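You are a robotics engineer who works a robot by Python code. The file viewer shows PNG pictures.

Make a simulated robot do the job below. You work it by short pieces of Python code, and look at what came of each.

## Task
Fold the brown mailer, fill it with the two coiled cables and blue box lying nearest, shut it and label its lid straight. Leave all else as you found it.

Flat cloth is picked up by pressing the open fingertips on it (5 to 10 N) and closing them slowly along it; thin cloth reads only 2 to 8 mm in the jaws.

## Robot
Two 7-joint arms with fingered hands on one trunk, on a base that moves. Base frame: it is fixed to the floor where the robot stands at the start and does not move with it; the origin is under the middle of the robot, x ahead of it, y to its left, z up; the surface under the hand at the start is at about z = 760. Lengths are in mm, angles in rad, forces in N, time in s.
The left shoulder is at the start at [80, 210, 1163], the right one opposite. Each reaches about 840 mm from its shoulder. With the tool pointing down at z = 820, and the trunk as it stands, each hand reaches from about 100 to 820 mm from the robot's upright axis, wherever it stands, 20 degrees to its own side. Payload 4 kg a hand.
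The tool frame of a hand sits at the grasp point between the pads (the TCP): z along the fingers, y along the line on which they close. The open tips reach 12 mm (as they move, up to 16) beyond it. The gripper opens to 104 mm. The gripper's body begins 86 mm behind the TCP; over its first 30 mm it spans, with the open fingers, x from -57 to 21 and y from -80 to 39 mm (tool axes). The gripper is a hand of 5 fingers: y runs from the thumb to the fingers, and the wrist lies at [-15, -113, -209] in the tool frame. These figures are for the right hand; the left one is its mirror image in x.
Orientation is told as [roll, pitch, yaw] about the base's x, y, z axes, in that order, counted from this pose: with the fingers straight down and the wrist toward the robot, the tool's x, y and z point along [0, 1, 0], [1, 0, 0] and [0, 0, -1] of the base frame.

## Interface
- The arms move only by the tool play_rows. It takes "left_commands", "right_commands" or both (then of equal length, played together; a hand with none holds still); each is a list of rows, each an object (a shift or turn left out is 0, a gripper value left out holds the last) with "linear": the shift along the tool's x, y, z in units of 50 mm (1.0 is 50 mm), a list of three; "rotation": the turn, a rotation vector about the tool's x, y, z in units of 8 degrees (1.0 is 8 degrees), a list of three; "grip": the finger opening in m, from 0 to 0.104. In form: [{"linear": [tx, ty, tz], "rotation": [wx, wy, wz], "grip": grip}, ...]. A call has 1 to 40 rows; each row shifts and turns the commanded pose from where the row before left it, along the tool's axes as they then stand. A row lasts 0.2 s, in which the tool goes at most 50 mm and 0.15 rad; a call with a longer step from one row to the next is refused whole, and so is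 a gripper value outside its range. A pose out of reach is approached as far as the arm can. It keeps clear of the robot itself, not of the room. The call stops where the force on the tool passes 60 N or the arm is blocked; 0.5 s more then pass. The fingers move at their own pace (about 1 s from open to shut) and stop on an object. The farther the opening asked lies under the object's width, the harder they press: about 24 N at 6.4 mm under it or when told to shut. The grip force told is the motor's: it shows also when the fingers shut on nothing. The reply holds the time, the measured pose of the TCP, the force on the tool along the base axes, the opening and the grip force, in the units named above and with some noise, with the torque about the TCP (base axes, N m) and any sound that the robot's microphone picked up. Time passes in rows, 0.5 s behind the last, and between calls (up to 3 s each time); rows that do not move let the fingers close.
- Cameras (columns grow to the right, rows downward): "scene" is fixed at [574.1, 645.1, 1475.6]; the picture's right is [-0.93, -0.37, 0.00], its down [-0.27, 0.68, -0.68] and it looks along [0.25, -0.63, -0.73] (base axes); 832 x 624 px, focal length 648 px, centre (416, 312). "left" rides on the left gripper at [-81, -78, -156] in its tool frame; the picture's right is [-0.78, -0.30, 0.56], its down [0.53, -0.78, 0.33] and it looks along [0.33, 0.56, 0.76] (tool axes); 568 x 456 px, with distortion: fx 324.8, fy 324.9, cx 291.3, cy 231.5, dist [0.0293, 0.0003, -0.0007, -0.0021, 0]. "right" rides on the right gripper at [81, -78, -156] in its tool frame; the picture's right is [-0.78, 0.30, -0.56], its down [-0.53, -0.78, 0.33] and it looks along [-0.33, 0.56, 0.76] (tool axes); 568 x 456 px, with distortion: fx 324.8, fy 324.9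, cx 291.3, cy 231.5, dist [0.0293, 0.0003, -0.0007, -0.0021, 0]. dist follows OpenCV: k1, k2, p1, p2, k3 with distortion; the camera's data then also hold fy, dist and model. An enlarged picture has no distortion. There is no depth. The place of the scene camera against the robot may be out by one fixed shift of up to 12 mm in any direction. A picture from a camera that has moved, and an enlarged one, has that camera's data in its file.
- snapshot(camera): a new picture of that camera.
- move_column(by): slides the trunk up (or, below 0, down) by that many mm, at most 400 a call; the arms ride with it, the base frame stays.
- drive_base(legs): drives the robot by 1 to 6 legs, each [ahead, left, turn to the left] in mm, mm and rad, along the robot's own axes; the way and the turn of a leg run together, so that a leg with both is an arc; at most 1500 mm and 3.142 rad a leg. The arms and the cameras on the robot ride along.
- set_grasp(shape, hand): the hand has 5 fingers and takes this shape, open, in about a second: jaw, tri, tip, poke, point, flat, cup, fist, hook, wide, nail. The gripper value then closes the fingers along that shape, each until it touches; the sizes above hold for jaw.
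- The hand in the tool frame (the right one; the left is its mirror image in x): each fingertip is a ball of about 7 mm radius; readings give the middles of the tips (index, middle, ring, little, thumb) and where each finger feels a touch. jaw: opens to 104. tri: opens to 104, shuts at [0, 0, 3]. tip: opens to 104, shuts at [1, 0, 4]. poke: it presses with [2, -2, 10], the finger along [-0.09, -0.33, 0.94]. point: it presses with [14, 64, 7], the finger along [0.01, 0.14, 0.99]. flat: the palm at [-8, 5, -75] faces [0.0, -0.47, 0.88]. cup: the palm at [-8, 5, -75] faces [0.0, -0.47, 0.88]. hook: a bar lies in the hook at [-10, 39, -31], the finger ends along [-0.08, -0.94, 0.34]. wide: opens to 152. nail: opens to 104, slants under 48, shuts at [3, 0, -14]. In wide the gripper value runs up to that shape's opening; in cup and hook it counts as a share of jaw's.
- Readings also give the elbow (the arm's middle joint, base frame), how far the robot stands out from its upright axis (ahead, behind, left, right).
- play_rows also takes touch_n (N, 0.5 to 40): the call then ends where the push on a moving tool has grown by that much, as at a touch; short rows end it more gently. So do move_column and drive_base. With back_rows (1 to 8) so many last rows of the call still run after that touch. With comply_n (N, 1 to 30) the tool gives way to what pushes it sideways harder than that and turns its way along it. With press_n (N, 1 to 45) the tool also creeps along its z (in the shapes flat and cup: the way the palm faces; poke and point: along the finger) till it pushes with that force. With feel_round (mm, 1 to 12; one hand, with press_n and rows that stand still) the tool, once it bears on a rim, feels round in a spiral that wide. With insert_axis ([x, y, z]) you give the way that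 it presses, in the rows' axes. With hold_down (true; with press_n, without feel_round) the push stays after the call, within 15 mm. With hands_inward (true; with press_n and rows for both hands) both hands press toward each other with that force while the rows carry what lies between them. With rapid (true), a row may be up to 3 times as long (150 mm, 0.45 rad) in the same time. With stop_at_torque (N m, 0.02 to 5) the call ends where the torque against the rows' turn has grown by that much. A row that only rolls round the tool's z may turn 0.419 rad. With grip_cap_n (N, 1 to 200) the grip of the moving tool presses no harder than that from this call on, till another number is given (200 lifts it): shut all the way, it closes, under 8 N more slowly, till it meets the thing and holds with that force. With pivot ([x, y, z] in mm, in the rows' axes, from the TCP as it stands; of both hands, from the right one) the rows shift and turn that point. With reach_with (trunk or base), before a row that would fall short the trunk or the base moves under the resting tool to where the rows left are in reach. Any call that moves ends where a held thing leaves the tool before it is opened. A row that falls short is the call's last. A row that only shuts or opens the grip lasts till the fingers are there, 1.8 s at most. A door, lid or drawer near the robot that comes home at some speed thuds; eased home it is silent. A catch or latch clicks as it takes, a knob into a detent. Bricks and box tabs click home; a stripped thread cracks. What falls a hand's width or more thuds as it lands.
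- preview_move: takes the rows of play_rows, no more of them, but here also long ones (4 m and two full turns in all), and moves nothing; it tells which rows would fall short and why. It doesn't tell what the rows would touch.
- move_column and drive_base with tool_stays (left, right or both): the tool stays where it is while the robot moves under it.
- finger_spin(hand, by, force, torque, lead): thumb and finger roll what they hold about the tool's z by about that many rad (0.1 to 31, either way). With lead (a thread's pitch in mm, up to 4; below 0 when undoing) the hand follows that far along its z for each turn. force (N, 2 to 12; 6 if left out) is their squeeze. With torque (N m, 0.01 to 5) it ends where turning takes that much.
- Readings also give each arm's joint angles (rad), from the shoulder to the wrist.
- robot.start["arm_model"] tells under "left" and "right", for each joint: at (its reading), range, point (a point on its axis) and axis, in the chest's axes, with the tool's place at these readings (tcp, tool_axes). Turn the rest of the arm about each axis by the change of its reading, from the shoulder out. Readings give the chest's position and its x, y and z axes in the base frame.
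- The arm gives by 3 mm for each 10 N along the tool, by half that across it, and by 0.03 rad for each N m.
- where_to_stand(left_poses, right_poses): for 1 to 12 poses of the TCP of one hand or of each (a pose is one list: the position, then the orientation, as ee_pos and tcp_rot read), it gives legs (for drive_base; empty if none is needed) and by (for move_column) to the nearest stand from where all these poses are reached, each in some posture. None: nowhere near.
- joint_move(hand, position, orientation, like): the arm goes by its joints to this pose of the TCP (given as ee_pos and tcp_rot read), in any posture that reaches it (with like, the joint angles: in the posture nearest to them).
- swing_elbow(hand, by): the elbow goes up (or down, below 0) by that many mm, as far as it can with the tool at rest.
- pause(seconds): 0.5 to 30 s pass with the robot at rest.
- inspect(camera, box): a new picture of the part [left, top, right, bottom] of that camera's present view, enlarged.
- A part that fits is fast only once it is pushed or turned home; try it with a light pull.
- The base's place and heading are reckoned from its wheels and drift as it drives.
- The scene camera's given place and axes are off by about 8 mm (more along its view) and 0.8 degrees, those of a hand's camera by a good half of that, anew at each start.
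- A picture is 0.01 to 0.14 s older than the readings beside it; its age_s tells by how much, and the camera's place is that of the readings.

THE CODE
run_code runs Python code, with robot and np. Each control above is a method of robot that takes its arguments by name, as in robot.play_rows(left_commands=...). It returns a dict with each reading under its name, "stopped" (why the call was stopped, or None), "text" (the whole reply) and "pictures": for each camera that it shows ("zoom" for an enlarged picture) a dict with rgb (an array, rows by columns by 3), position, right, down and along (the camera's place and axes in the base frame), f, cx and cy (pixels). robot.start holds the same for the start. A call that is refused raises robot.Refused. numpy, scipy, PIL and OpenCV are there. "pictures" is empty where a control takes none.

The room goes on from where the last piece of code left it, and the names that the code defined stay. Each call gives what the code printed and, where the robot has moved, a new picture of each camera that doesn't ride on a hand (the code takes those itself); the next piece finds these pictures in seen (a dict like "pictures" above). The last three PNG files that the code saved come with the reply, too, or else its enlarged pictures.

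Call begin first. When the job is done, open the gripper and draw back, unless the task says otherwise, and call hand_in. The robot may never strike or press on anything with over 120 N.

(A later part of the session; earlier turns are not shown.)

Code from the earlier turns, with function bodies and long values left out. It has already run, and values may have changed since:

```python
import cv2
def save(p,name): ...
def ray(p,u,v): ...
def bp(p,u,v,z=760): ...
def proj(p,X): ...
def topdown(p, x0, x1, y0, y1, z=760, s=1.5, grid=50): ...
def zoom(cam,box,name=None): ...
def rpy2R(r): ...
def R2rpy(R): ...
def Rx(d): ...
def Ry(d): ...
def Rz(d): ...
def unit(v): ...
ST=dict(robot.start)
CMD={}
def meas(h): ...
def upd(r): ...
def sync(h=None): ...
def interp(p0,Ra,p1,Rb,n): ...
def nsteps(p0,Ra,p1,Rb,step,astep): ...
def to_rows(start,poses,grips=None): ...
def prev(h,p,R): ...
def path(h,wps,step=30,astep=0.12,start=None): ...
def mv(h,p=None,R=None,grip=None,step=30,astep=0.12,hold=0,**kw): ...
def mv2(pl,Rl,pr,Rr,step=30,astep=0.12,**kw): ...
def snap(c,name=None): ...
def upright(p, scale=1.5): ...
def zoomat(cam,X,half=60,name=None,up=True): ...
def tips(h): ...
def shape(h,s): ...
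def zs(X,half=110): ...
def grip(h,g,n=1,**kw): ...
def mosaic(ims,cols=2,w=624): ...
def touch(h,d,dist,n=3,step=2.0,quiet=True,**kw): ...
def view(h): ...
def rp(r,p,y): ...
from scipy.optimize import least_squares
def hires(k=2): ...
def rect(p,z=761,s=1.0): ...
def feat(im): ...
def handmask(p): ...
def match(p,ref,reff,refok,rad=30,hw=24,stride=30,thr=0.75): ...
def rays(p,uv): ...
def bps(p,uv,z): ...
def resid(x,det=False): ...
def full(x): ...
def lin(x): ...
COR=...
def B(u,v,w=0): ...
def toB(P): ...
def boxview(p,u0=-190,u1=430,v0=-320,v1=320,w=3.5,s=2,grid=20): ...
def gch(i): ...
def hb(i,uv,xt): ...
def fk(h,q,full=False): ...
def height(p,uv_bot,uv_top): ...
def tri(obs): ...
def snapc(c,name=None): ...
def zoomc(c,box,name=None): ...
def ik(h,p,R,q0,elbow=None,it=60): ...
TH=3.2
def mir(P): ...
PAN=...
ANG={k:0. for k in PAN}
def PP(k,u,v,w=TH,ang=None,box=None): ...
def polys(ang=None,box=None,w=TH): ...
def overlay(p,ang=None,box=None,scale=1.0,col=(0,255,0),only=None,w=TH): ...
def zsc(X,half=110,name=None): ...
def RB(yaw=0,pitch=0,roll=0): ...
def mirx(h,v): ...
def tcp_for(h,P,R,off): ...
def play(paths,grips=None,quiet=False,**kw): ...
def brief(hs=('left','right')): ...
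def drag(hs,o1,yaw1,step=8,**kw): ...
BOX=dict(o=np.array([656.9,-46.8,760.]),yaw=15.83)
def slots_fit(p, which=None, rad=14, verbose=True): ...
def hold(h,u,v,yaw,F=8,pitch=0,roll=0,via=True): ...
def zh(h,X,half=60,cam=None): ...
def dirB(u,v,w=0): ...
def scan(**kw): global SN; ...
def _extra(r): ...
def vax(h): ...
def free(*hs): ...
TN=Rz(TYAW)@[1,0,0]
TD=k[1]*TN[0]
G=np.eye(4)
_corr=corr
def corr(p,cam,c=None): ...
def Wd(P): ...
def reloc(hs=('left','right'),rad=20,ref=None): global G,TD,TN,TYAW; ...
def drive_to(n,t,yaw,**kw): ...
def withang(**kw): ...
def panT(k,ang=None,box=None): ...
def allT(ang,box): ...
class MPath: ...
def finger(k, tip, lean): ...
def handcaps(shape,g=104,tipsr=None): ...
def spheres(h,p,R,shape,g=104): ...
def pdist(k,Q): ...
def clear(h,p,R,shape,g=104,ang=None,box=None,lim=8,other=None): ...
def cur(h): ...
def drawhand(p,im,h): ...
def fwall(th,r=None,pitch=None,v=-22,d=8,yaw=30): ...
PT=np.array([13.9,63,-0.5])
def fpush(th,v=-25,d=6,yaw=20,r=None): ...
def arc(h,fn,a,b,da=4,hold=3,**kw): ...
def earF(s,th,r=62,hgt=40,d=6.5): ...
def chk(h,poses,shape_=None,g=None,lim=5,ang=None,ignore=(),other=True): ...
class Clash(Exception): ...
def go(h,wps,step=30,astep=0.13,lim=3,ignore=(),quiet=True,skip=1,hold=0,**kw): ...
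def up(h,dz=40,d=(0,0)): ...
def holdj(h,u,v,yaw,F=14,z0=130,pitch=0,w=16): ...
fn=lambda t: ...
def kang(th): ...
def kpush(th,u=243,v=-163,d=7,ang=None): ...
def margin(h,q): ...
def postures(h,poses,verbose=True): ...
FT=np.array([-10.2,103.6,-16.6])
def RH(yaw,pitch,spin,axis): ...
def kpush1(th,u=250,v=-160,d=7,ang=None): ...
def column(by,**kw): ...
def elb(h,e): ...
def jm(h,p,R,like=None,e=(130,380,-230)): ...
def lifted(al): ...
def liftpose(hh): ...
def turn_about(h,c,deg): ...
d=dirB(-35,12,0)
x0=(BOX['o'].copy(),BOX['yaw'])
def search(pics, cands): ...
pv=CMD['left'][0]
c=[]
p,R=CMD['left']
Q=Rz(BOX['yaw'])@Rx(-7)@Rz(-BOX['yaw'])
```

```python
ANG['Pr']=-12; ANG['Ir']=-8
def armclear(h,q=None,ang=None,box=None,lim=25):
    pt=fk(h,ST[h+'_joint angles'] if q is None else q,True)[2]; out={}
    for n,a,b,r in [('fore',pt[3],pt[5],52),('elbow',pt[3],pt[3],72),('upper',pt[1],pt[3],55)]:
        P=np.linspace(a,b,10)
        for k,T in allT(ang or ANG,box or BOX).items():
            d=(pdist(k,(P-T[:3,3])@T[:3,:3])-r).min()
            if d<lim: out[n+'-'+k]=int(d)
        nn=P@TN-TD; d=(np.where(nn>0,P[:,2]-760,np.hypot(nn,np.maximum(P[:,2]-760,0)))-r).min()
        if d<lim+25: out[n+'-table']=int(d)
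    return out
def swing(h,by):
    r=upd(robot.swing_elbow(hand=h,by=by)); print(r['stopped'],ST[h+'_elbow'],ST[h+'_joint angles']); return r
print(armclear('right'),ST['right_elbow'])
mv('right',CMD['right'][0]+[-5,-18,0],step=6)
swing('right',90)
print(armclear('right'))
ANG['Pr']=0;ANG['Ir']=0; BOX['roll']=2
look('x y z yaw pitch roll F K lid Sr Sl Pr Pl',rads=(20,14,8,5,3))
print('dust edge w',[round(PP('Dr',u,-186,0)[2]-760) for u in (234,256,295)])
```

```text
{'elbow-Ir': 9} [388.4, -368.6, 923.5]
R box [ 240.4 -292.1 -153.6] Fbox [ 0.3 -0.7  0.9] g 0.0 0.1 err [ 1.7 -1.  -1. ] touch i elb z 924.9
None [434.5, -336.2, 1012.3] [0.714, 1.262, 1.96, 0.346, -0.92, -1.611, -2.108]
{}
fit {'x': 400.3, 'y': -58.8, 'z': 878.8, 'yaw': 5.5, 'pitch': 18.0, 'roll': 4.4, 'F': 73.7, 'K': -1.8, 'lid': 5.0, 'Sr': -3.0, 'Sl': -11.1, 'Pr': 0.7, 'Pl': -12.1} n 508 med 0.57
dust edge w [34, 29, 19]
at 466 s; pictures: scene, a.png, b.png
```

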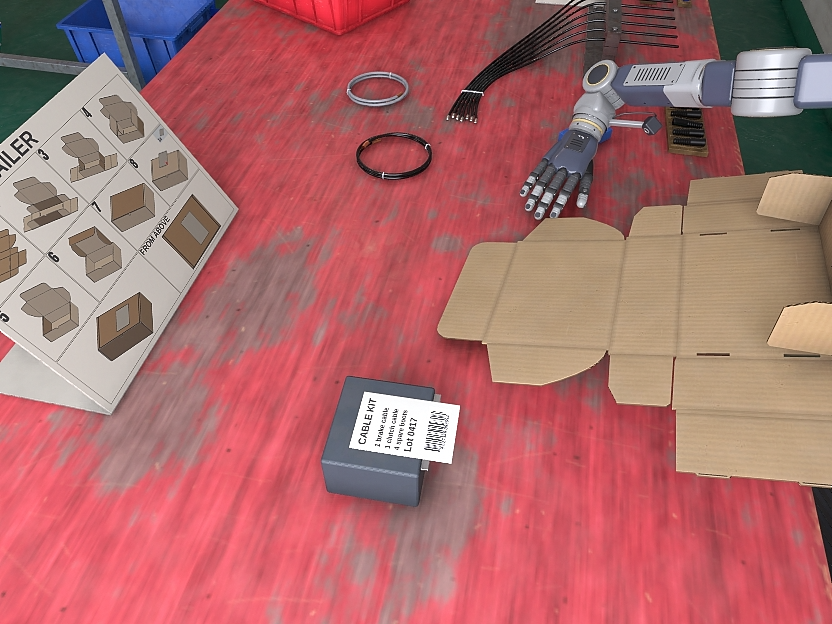

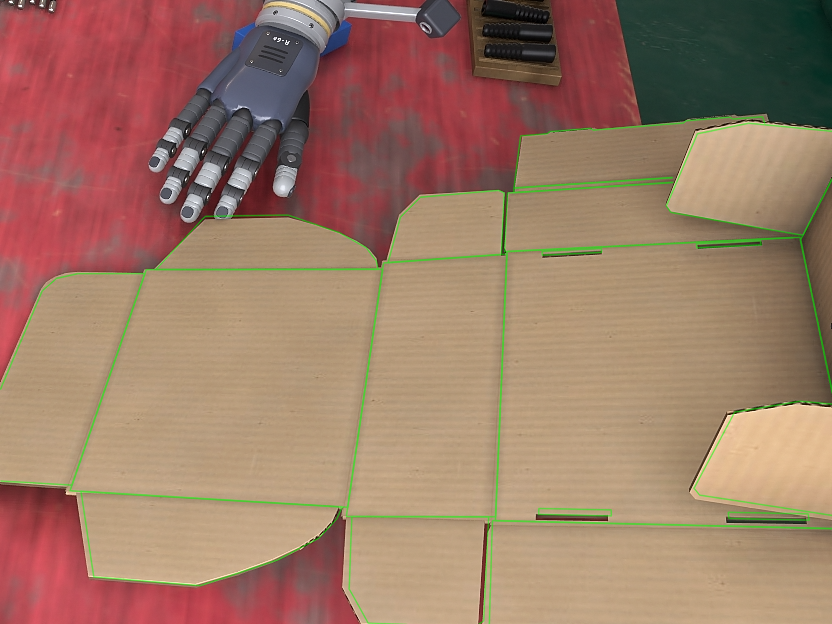

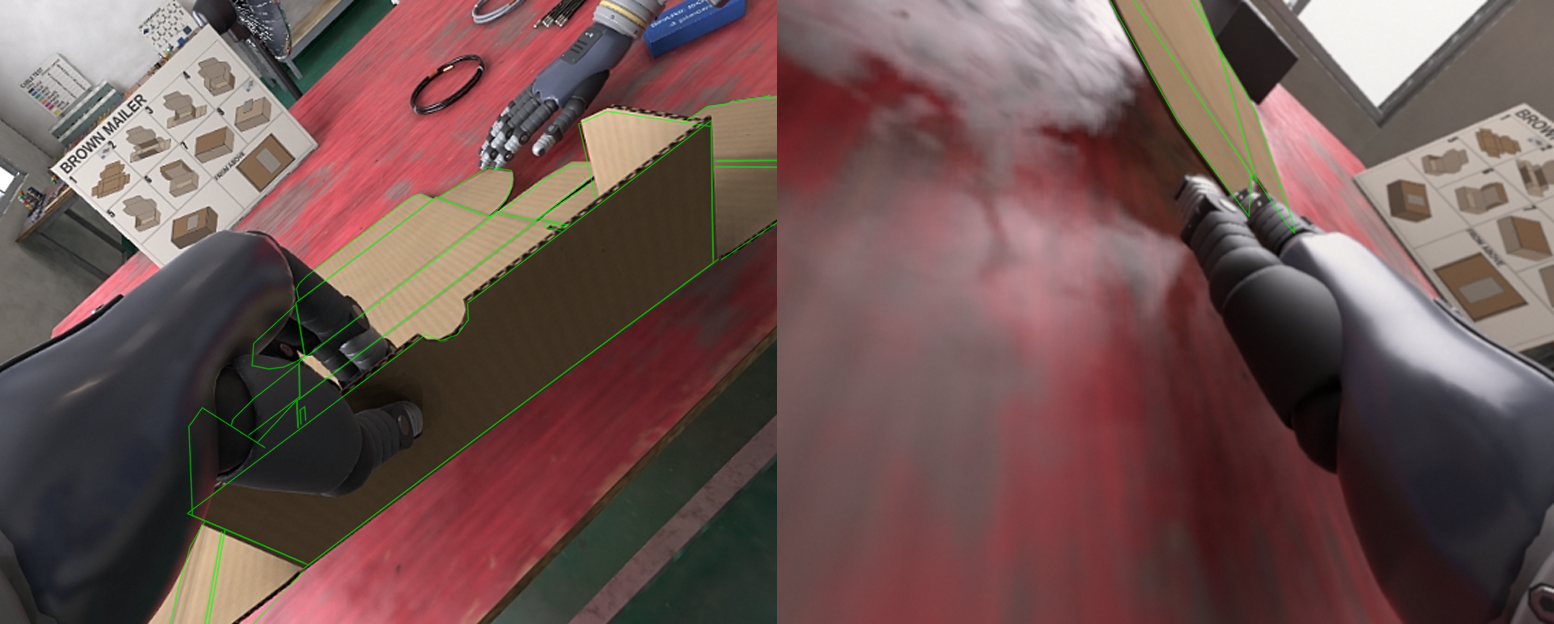

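```python
p,R=CMD['left']; mv('left',p+dirB(0,0,8),Rz(5)@R,astep=0.02,step=3,hold=1,quiet=True)
mv('right',CMD['right'][0]+[-10,-14,-4],step=5,hold=1); print(tips('right')[:,2]-760)
ANG.update(Sl=0,Pl=0,Sr=0,Pr=0)
look('x y z yaw pitch roll F K lid',rads=(20,14,8,5,3),save_=False)
print('dust edge w',[round(PP('Dr',u,-186,0)[2]-760) for u in (234,256,295)])
Rw=RH(70,-22,0,[0,.72,.69]); tgt=PP('Dr',246,-164,0); tgt[2]=773
pin=tcp_for('right',tgt,Rw,FT); p0=pin+dirB(-10,-36,0)
P=path('right',[(p0,Rw),(pin,Rw)],6); print(chk('right',P,lim=8))
show()
```

```text
R box [ 246.6 -287.3 -156.9] Fbox [ 0.4 -0.2  0.5] g 0.0 0.0 err [ 2.8  0.3 -1.1] touch - elb z 1010.9
[17.31 16.2  17.51 21.79 25.52]
fit {'x': 397.4, 'y': -59.6, 'z': 881.5, 'yaw': 6.5, 'pitch': 23.3, 'roll': 0.9, 'F': 70.5, 'K': 9.4, 'lid': -3.1} n 493 med 0.54
dust edge w [46, 40, 28]
{'rD-table': (1, 5), 'lD-table': (2, 8), 'iD-table': (3, 10), 'mD-table': (6, 5), 'rM-table': (7, 7), 'lM-table': (7, 9)}
at 468 s; pictures: scene, a.png, b.png
```

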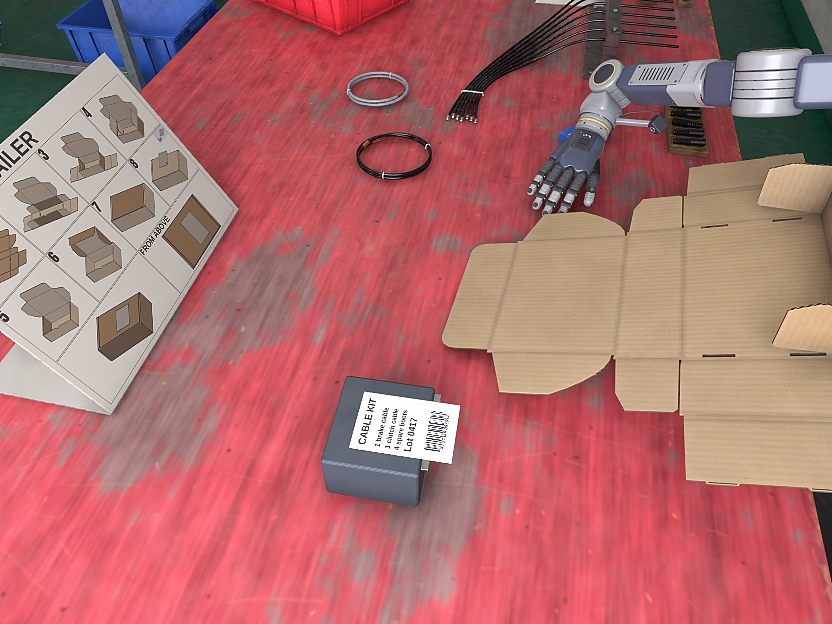

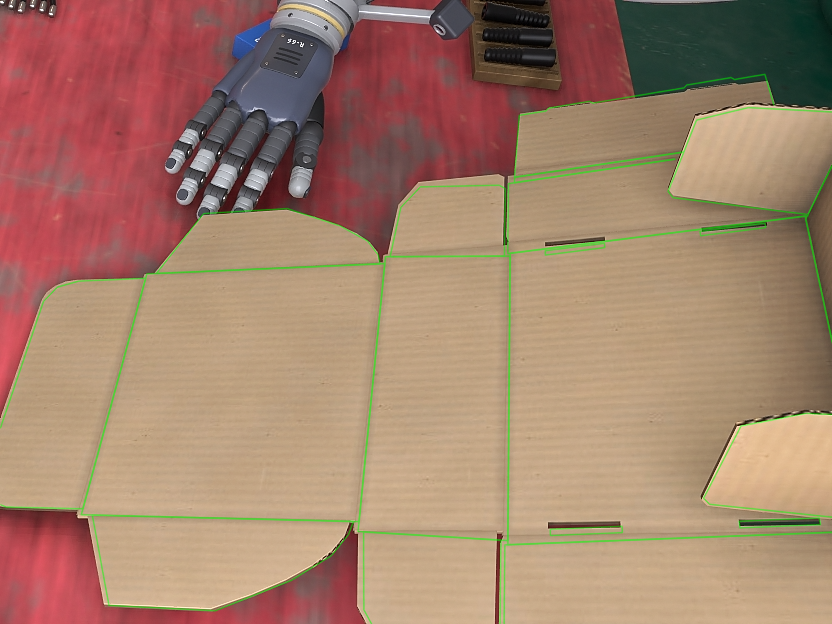

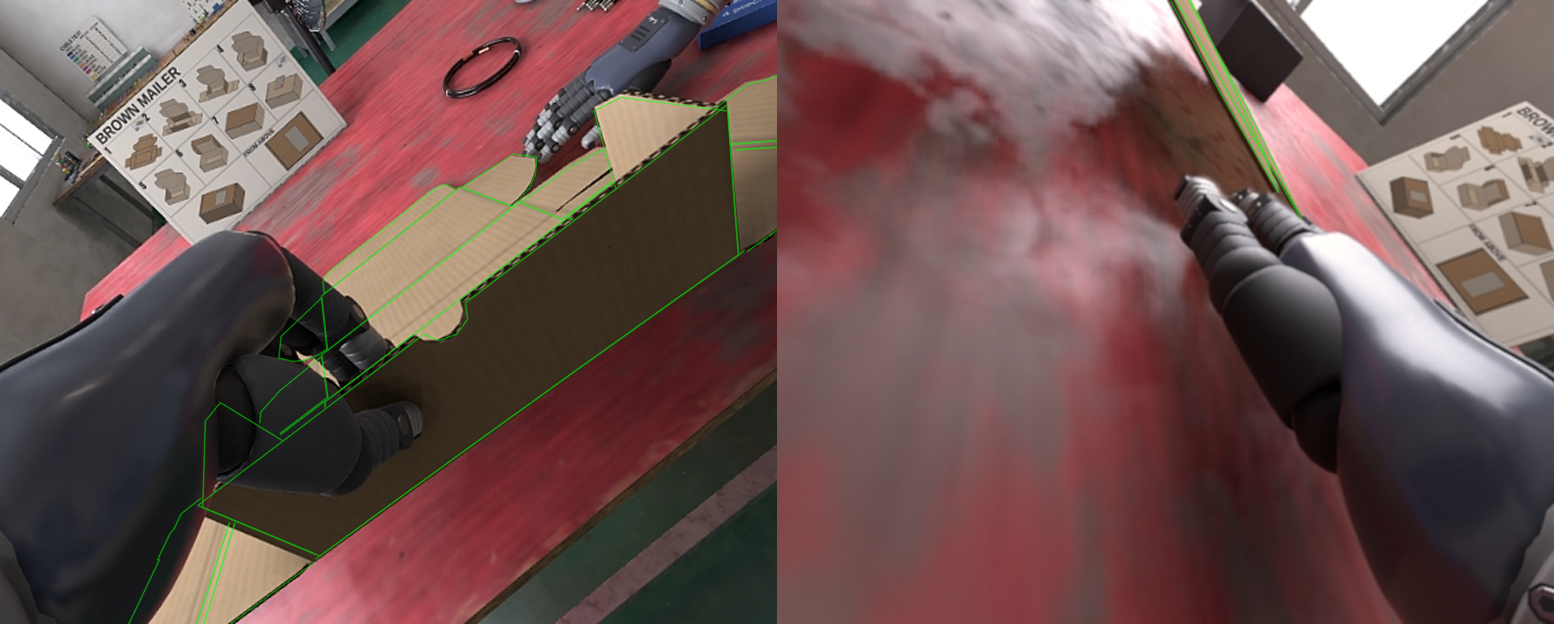

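```python
pin=pin+[0,0,2]; p0=p0+[0,0,2]
play({'right':path('right',[(p0,Rw),(pin,Rw)],7)}); print(tips('right')[:,2]-760)
p,R=CMD['left']; h0=p[2]-818
P=[]
for hh in np.linspace(h0,3,22)[1:]:
    P.append((p+dirB((482-np.sqrt(482**2-hh**2))-(482-np.sqrt(482**2-h0**2)),0,hh-h0),R))
play({'left':P+[P[-1]]*3})
BOX.update(pitch=0.,roll=0.); BOX['o']=np.array([BOX['o'][0]-21,BOX['o'][1]-2,760.]); ANG.update(F=88,K=7,lid=0,Dr=3)
look('x y z yaw pitch roll F K lid Dr',rads=(20,14,8,5,3))
```

```text
R box [ 192.9 -243.9 -161.2] Fbox [-0.5 -0.6  0.4] g 0.0 0.1 err [ 0.7  1.4 -0.5] touch - elb z 1031.8
[18.32 17.56 18.56 22.04 25.05]
L box [-101.2   34.7  -59.5] Fbox [ 0.1  0.1 -0.3] g 0.1 19.5 err [-2.3  0.7  1. ] touch imrt elb z 887.8
fit {'x': 388.4, 'y': -63.2, 'z': 764.3, 'yaw': 10.3, 'pitch': -1.2, 'roll': -3.0, 'F': 83.4, 'K': 5.4, 'lid': -3.4, 'Dr': 0.2} n 586 med 0.89
at 477 s; pictures: scene, a.png, b.png
```

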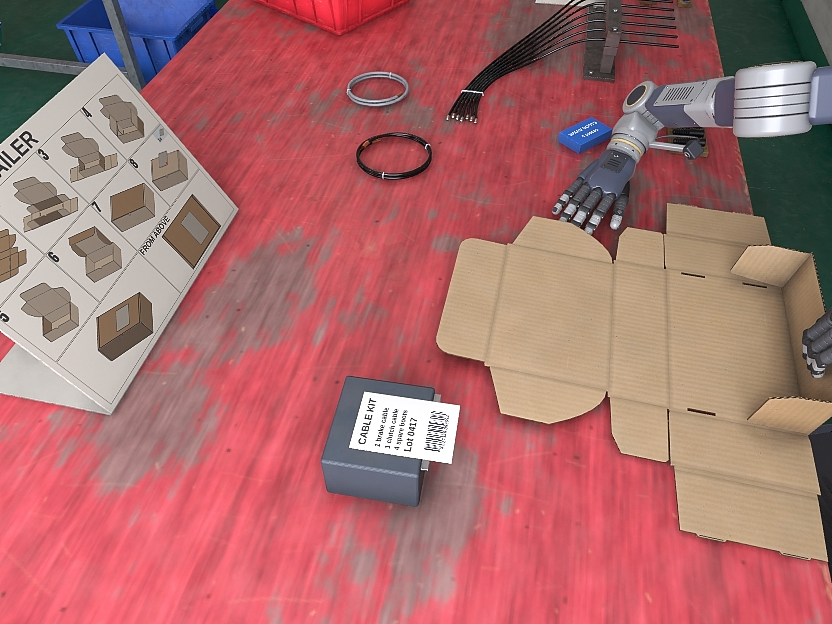

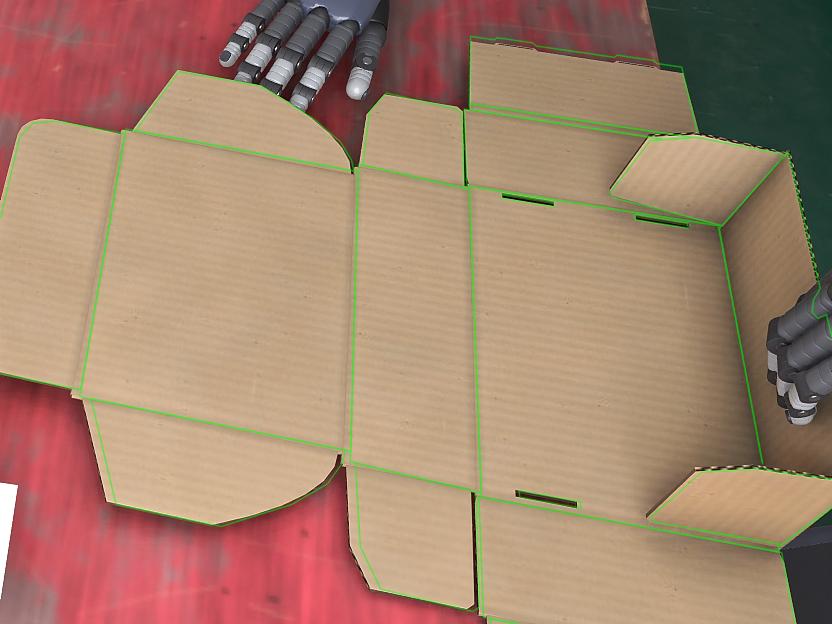

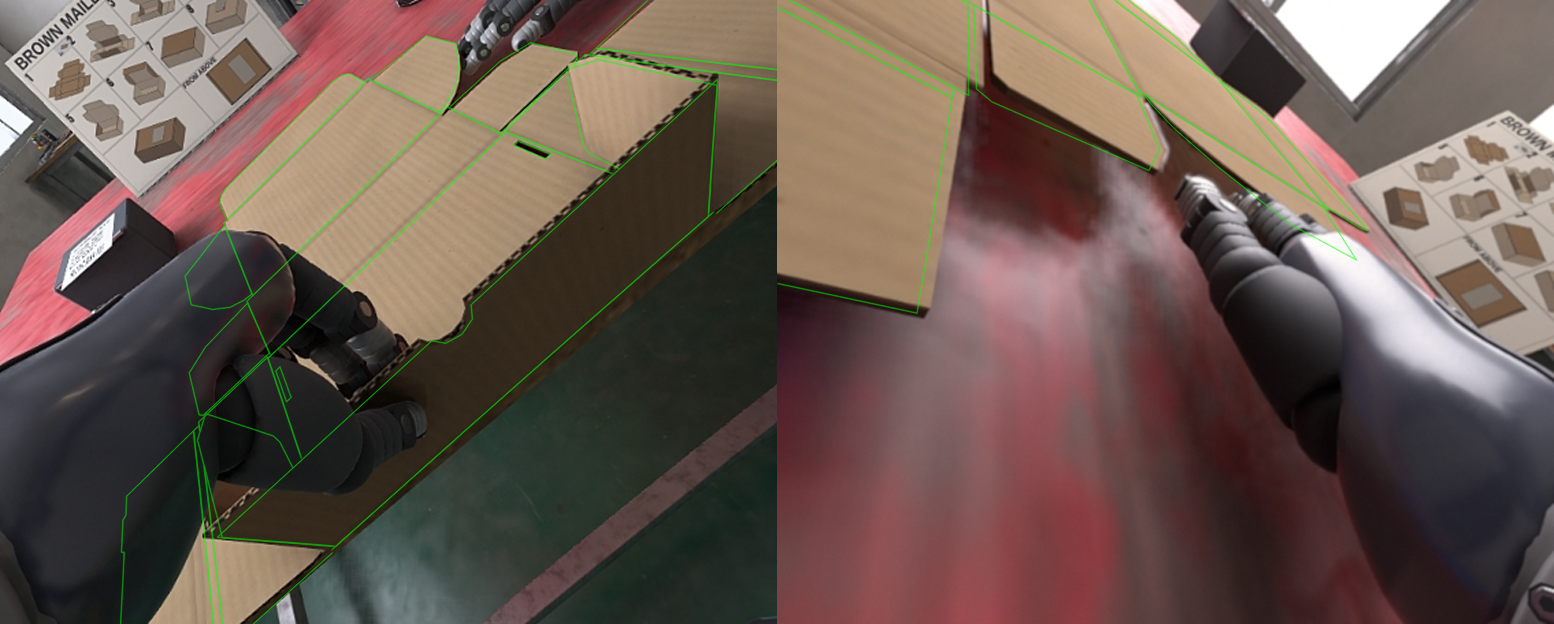

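```python
BOX.update(pitch=0.,roll=0.); BOX['o'][2]=760
print(toB(tips('right')))
mv('right',CMD['right'][0]+dirB(10,17,0),step=4,hold=1); print(toB(tips('right')))
mv('left',CMD['left'][0]-[0,0,3],step=2,quiet=True)
grip('left',45,quiet=True); up('left',70)
ANG['F']=88
look('x y z yaw pitch roll F K lid Dr',rads=(14,8,5,3),save_=False)
BOX.update(pitch=0.,roll=0.); BOX['o'][2]=760
go('left',[(B(-30,60,150),RB(-45))],hold=0); grip('left',104,quiet=True,grip_cap_n=200)
holdj('left',-5,-10,-70,F=14,z0=130)
look('x y yaw F K lid Dr',rads=(14,8,5,3)); print(toB(tips('right')))
```

```text
[[ 207.   -174.95   17.96]
 [ 232.38 -174.48   17.17]
 [ 248.8  -191.92   18.19]
 [ 259.5  -223.82   21.73]
 [ 163.5  -206.68   24.78]]
R box [ 196.7 -236.8  -41.7] Fbox [-0.3 -0.4 -1.1] g 0.0 0.0 err [ 1.2  1.6 -2.5] touch m elb z 1029.8
[[ 217.65 -157.67   16.16]
 [ 241.74 -159.14   10.04]
 [ 259.45 -174.64   16.39]
 [ 270.15 -206.54   19.93]
 [ 174.15 -189.4    22.98]]
fit {'x': 392.0, 'y': -53.5, 'z': 756.6, 'yaw': 13.2, 'pitch': 2.2, 'roll': -0.7, 'F': 87.5, 'K': 10.7, 'lid': -8.9, 'Dr': -1.7} n 344 med 0.85
  STOP: stopped in row 8 (left hand): the force on the tool changed by as much as was asked; the c
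L box [ -6.7 -11.3  13.1] Fbox [-2.2  2.4 12.7] g 94.2 0.2 err [0. 0. 0.] touch mt elb z 931.8
fit {'x': 398.6, 'y': -49.5, 'yaw': 15.1, 'F': 83.3, 'K': 0.7, 'lid': -0.7, 'Dr': 1.6} n 462 med 0.71
[[ 189.33 -187.67   19.5 ]
 [ 214.98 -188.54   18.47]
 [ 230.15 -206.98   18.72]
 [ 238.09 -239.68   22.25]
 [ 143.89 -214.45   25.07]]
at 494 s; pictures: scene, a.png, b.png
```

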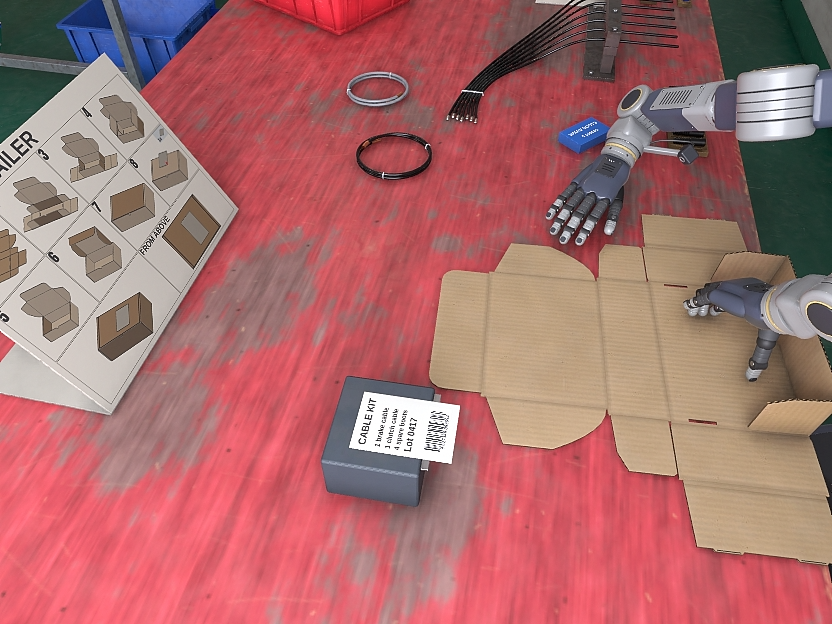

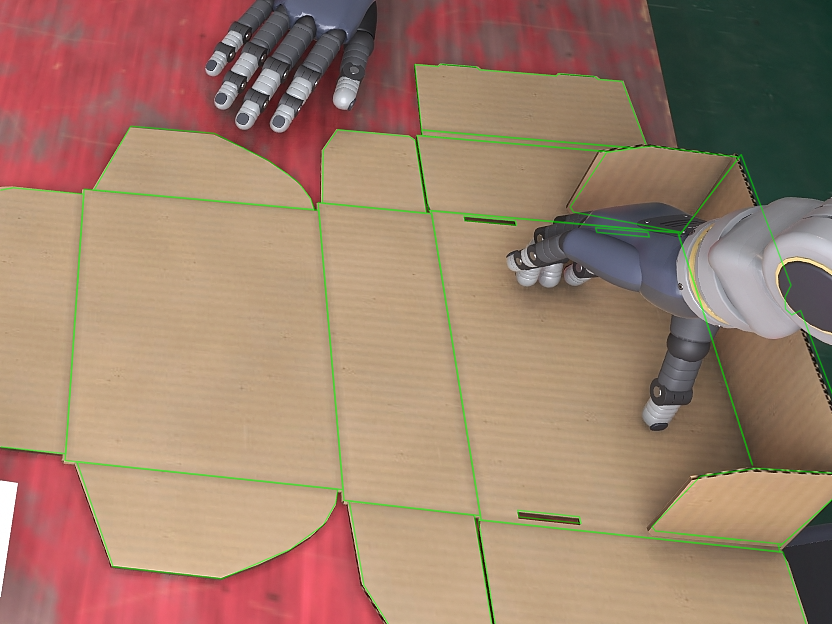

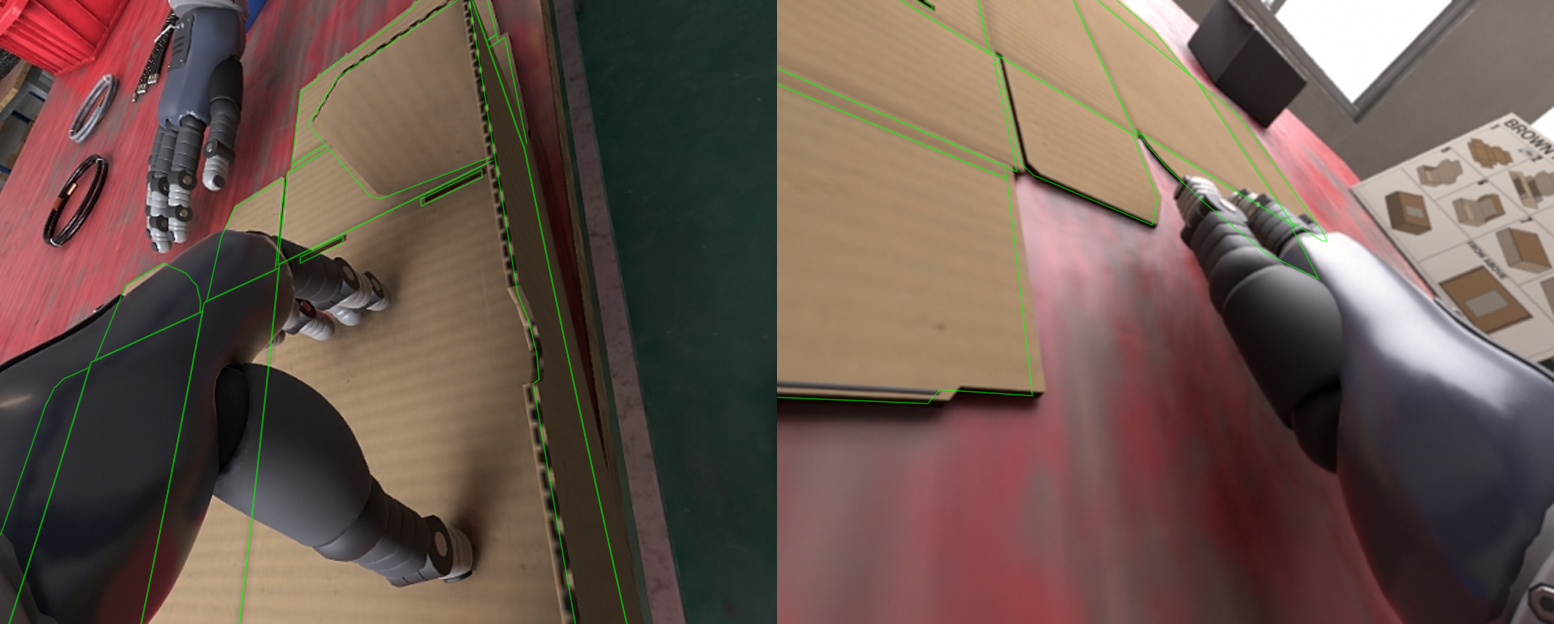

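```python
up('right',90,(-10,-30)); up('left',110)
ANG.update(K=0,lid=0,Dr=0,F=87)
CV=[]
def cview():
    upd(robot.pause(seconds=0.5))
    for h in ('left','right'): CV.append(snapc(h))
cview()
for (l,ly,lp),(r,ry,rp_) in [(((0,230,45),-60,-5),((110,-250,60),55,-15)),(((90,220,40),-30,5),((130,-210,35),30,0)),(((60,150,110),-75,10),((40,-230,50),80,0)),(((-30,260,70),-20,-15),((0,-290,110),20,5))]:
    try:
        go('left',[(CMD['left'][0]*[1,1,0]+[0,0,900],None),(B(l[0],l[1],140),RB(ly,lp)),(B(*l),None)])
        go('right',[(CMD['right'][0]*[1,1,0]+[0,0,900],None),(B(r[0],r[1],140),RB(ry,rp_)),(B(*r),None)])
        cview(); print(ST['left_elbow'],ST['right_elbow'])
    except Clash as e: print(str(e)[:200])
up('left',60); up('right',60)
SN=corr(hires(2),'scene'); fit([SN],'x y yaw F EFl EFr')
save(mosaic([overlay(p) for p in CV],4,400),'a.png')
```

```text
[-32.8, 277.8, 916.9] [418.7, -182.2, 1140.9]
[49.6, 282.7, 964.6] [349.0, -92.1, 1137.7]
[113.7, 262.2, 1014.2] [385.7, -132.3, 1139.5]
[-123.0, 222.4, 860.9] [361.1, -110.9, 1170.6]
fit {'x': 398.9, 'y': -49.4, 'yaw': 15.1, 'F': 85.8, 'EFl': 84.5, 'EFr': 87.1} n 318 med 0.48
at 533 s; pictures: scene, a.png
```

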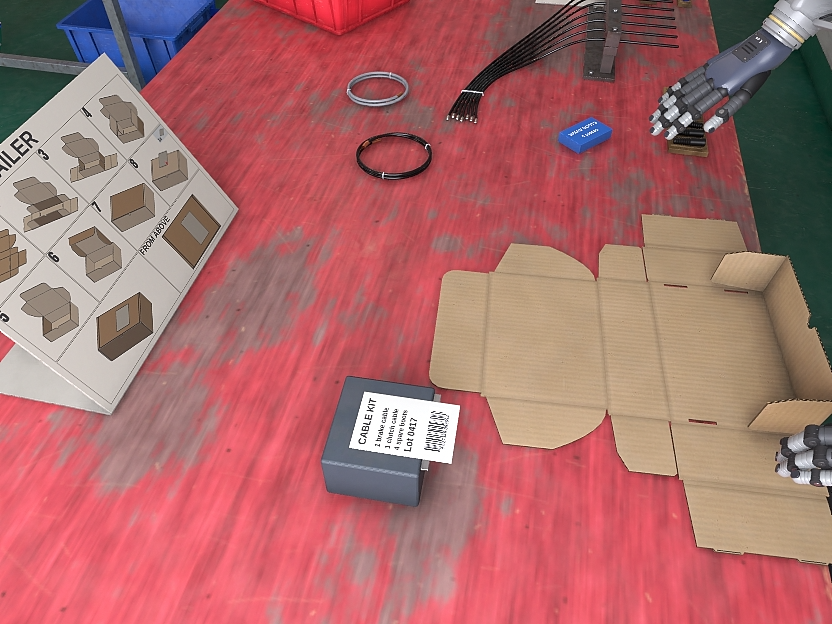

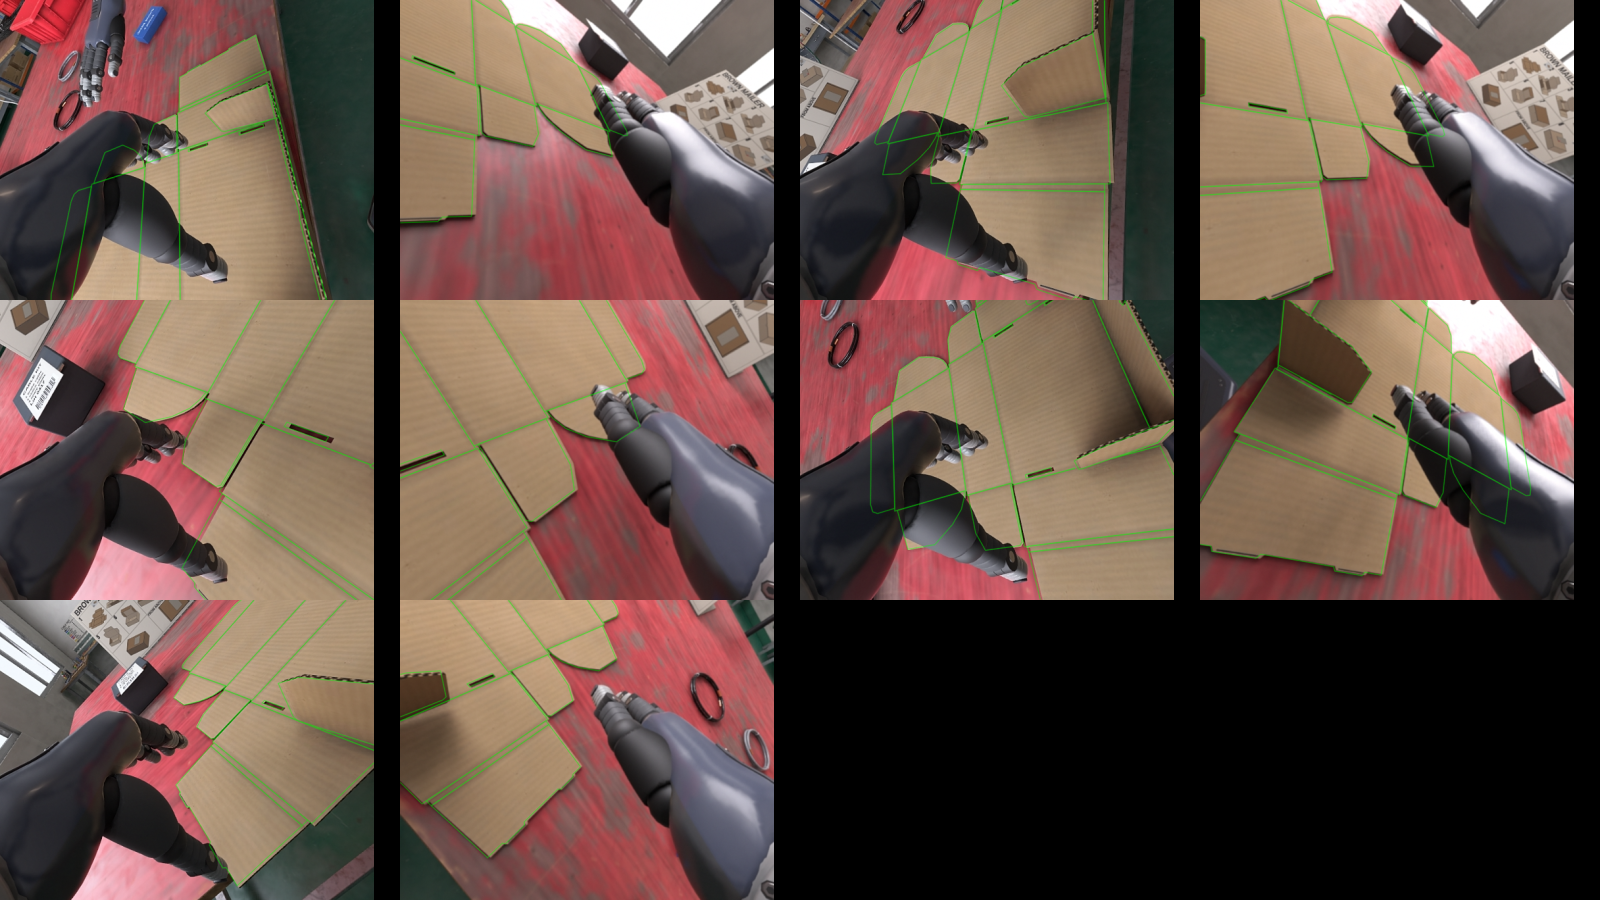

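```python
def getobs(pics,prep,ang,box,rad):
    Ts=allT(ang,box); X,D=edgepts(Ts); obs=[]
    sharp=np.array([e[3] is None or abs(Ts[e[0]][:3,2]@Ts[e[3]][:3,2])<0.85 for e in EDG])
    for p,(C,L) in zip(pics,prep):
        dist=np.linalg.norm(X-p['position'],axis=1); i=np.nonzero(sharp&(((X-p['position'])@p['along'])/dist>0.55))[0]
        i=i[visible(p['position'],X[i],Ts,EK[i])]
        uv=proj(p,X[i]); t=proj(p,X[i]+D[i])-uv; ln=np.linalg.norm(t,axis=1); t/=ln[:,None]; n=np.stack([t[:,1],-t[:,0]],1); sc=p['f']/dist[i]
        s=np.linspace(-rad,rad,4*rad+1); H,W=C.shape
        def samp(I,off):
            r=0
            for a in (-2,0,2):
                q=uv[:,None]+n[:,None]*((s[None]*sc[:,None])+off)[...,None]+t[:,None]*a; r=r+cv2.remap(I,q[...,0].astype(np.float32),q[...,1].astype(np.float32),cv2.INTER_LINEAR,borderMode=cv2.BORDER_REPLICATE)
            return r/3
        g=np.abs(samp(C,1.5)-samp(C,-1.5))*np.exp(-0.5*(s/rad)**2)[None]; j=g.argmax(1); good=(g.max(1)>0.25)&(uv[:,0]>4)&(uv[:,0]<W-4)&(uv[:,1]>4)&(uv[:,1]<H-4)&(ln>0.15*sc)
        obs.append((i[good],(uv+n*(s[j]*sc)[:,None])[good],n[good],sc[good]))
    return obs
prep=[(cardness(p['rgb']),None) for p in CV]; names='x y yaw F EFl EFr'.split(); x=np.concatenate([getx(names),np.zeros(12)]); xs=x.copy()
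EQ[:,2]=TH
def cams(x): return [_corr(p,p['cam'],x[6:12] if p['cam']=='left' else x[12:18]) for p in CV]
for rad in (7,5,3,3):
    obs=getobs(cams(x),prep,*setx(names,x[:6]),rad)
    def f(x):
        X,_=edgepts(allT(*setx(names,x[:6]))); return np.concatenate([((proj(p,X[i])-q)*n).sum(1)/sc for p,(i,q,n,sc) in zip(cams(x),obs)]+[x[6:]/np.array([1,1,1,1.5,1.5,1.5]*2)*0.8])
    s=least_squares(f,x,loss='cauchy',f_scale=1.); x=s.x
    print(x[:6]-xs[:6],x[6:12],x[12:],np.median(np.abs(f(xs))).round(2),np.median(np.abs(s.fun)).round(2),len(s.fun))
EQ[:,2]=TH/2
XC=x.copy()
PD=unit([0,0.37,0.93])  # index direction in 'point'
def Rfing(d,palm):
    # finger along d, its pad facing 'palm' (right hand)
    d=unit(d); n=-unit(np.asarray(palm,float)-d*(d@palm)); A=np.array([[1,0,0],np.cross(PD,[1,0,0]),PD]).T
    return np.array([np.cross(n,d),n,d]).T@A.T
def kpush(th,u=252,v=-160,d=7,ang=None):
    a=ang or kang(th); pl=np.radians(a['K']+a['lid']); yaw=np.radians(np.interp(th,[0,30,70],[76,80,90]))
    nrm=dirB(-np.sin(pl),0,np.cos(pl)); along=dirB(np.cos(pl),0,np.sin(pl)); tilt=np.radians(np.interp(th,[8,50,128],[0,0,22]))
    dd=(along*np.cos(yaw)+dirB(0,1,0)*np.sin(yaw))*np.cos(tilt)+nrm*np.sin(tilt)
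    R=Rfing(dd,nrm); return tcp_for('right',PP('Dr',u,v,-d,a),R,PT),R
for th in [5,15,30,45,60,75,90,110,128]:
    p,R=kpush(th); print(th,toB(p+R@PT).round(0),toB(p+R@[-15,-113,-209]).round(0),clear('right',p,R,'point',0,kang(th),lim=6))
pr=postures('right',[kpush(t) for t in (5,15,30,45,60,75,90,110,128)])
```

```text
[-0.57 -0.99  0.14 -2.19  0.64 -4.37] [-2.7  -1.2   1.13 -0.82  2.71  1.04] [-1.31  0.06 -1.51 -1.48  2.33  2.89] 1.5 0.62 1092
[-0.57 -0.9   0.1  -3.16  0.99 -4.92] [-3.39 -1.06  1.18 -0.37  3.7   1.55] [-1.81  0.   -1.65 -1.97  3.53  3.61] 1.48 0.58 1111
[-0.61 -0.92  0.1  -3.29  0.83 -5.09] [-3.3  -1.14  1.16 -0.55  3.52  1.57] [-1.9   0.02 -1.67 -1.97  3.74  3.4 ] 1.37 0.5 1070
[-0.61 -0.92  0.09 -3.36  0.77 -5.1 ] [-3.31 -1.21  1.11 -0.67  3.5   1.64] [-1.97 -0.04 -1.66 -2.07  3.95  3.25] 1.36 0.5 1072
5 [ 252. -160.   14.] [ 153. -406.   88.] {'palm-table': -5, 'iM-Dr': -4, 'mP-table': -4, 'rP-table': -4, 'iD-Dr': -3, 'lP-table': 0, 'iP-table': 2, 'mP-Dr': 3, 'tD-Dr': 3, 'mM-Dr': 4, 'iP-Dr': 5}
15 [ 243. -161.   56.] [ 133. -408.  103.] {'iM-Dr': -2, 'iD-Dr': -1, 'mP-Dr': 3, 'tD-Dr': 3, 'mM-Dr': 4}
30 [ 209. -161.  110.] [  96. -410.  116.] {'iD-Dr': -1, 'iM-Dr': 0, 'mP-Dr': 4, 'tD-Dr': 4, 'mM-Dr': 5}
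45 [ 170. -160.  142.] [  68. -414.  127.] {'iD-Dr': -1, 'iM-Dr': 1, 'mP-Dr': 5, 'tD-Dr': 5}
60 [ 132. -160.  159.] [  53. -422.  133.] {'iD-Dr': -1, 'iM-Dr': 2, 'tD-Dr': 5}
75 [  91. -160.  167.] [  39. -428.  134.] {'iD-Dr': -1, 'iM-Dr': 3}
90 [  49. -161.  164.] [  26. -431.  125.] {'iD-Dr': -1, 'iM-Dr': 4}
110 [  -2. -161.  144.] [  10. -433.  116.] {'iD-Dr': -1, 'iM-Dr': 5}
128 [ -41. -161.  112.] [  -7. -433.  109.] {'iD-Dr': -1, 'iM-Dr': 6}
0.11 [ 1.04  1.06 -1.4   0.55  2.54 -1.39  1.12] 0.1 [ 192. -444. -150.] 867
0.1 [ 1.01  0.98 -1.11  0.56  2.25 -1.44  1.18] 0.2 [ 192. -427. -174.] 854
0.05 [ 0.95  0.91 -0.75  0.55  1.93 -1.52  1.22] 0.1 [ 200. -403. -195.] 840
0.03 [ 1.04  1.13 -1.68  0.55  2.83 -1.36  1.05] 0.1 [ 197. -456. -124.] 888
0.01 [ 0.72  0.85  0.06  0.56  1.26 -1.71  1.22] 0.2 [ 237. -348. -213.] 823
-21.46 [ 1.04  1.16 -1.78  0.55 -0.2   1.35 -2.13] 214.9 [ 201. -459. -114.] 816
at 533 s; pictures: none, as the robot has not moved
```

```python
COR['left']=COR['left']+XC[6:12]; COR['right']=COR['right']+XC[12:18]
E=np.eye(4); E[:3,:3]=Rz(0.08); E[:3,3]=BOX['o']+[-0.6,-0.9,0]-Rz(0.08)@BOX['o']; G=E@G; TD-=0.75
a_,b_=setx(names,XC[:6]); ANG.update(a_); BOX.update(b_)
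def kpush(th,u=252,v=-160,d=7,ang=None):
    a=ang or kang(th); pl=np.radians(a['K']+a['lid']); yaw=np.radians(np.interp(th,[0,30,70],[76,80,88]))
    nrm=dirB(-np.sin(pl),0,np.cos(pl)); along=dirB(np.cos(pl),0,np.sin(pl)); tilt=np.radians(np.interp(th,[5,30,70,128],[-11,-5,0,22]))
    dd=(along*np.cos(yaw)+dirB(0,1,0)*np.sin(yaw))*np.cos(tilt)+nrm*np.sin(tilt)
    R=Rfing(dd,nrm); return tcp_for('right',PP('Dr',u,v,-d,a),R,PT),R
shape('right','point')
p,R=kpush(5); pw=p+dirB(-10,-50,0); print(clear('right',pw,R,'point',0))
pr=postures('right',[(pw+[0,0,150],R),(pw,R)]+[kpush(t) for t in (5,15,30,45,65)])
```

```text
{'iD-table': 7}
0.32 [ 1.23  1.26 -1.15  0.95  2.19 -1.44  1.64] 0.1 [ 154. -483.  -98.] 852
0.3 [ 1.06  1.07 -0.59  0.95  1.7  -1.67  1.73] 0.1 [ 194. -438. -158.] 823
0.26 [ 1.27  1.38 -1.39  0.95  2.44 -1.35  1.56] 0.1 [ 146. -496.  -60.] 870
0.14 [ 1.06  1.07 -0.6   0.95 -1.44  1.67 -1.41] 0.1 [ 193. -439. -157.] 819
0.12 [ 1.23  1.26 -1.15  0.95 -0.95  1.44 -1.5 ] 0.1 [ 155. -483.  -98.] 823
0.08 [ 1.27  1.54 -1.71  0.95 -0.35  1.27 -1.73] 0.1 [ 147. -502.   -6.] 835
at 534 s; pictures: scene
```

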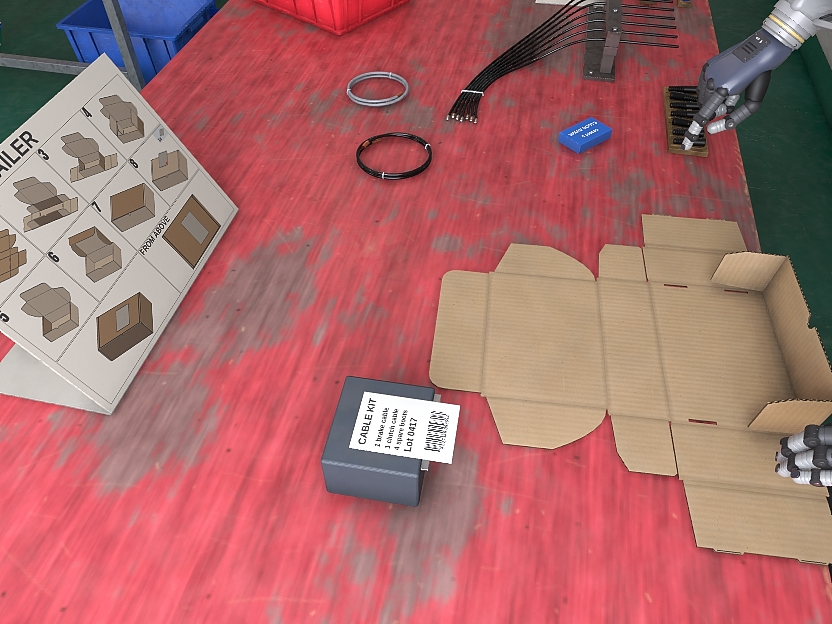

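```python
go('right',[(B(60,-320,260),None)])
jm('right',pw+[0,0,220],R,like=[1.27,1.45,-1.39,0.95,2.44,-1.35,1.56])
go('right',[(pw+[0,0,40],R)],quiet=False); print(ST['right_elbow'],ST['right_joint angles'],armclear('right'))
shape('left','tri'); grip('left',40,quiet=True)
pp=PP('F',-83.5-55,0,1.6); Rp=RB(0,-7)
go('left',[(B(-85,200,150),RB(-10,-7)),(pp+[0,0,90],Rp),(pp,Rp)],quiet=False); free()
look()
```

```text
R box [ 216.9 -218.9  293.7] Fbox [ 0.8 -0.7  0.1] g 0.0 0.1 err [-0.2 -0.9  0.1] touch - elb z 1055.2
  q [1.265, 1.447, -1.248, 0.981, 2.384, -1.414, 1.707]
R box [ 217.1 -216.8  113.3] Fbox [0.  0.9 0.1] g 0.0 0.1 err [-0.6  1.2 -0.3] touch - elb z 972.9
[355.8, -496.8, 972.9] [1.223, 1.152, -1.374, 0.822, 2.304, -1.344, 1.36] {}
L box [-91.2  -2.7  57.2] Fbox [-0.6 -0.3 -0.1] g 38.5 0.1 err [ 0.2 -2.7  1.1] touch - elb z 915.1
at 550 s; pictures: scene, a.png, b.png
```

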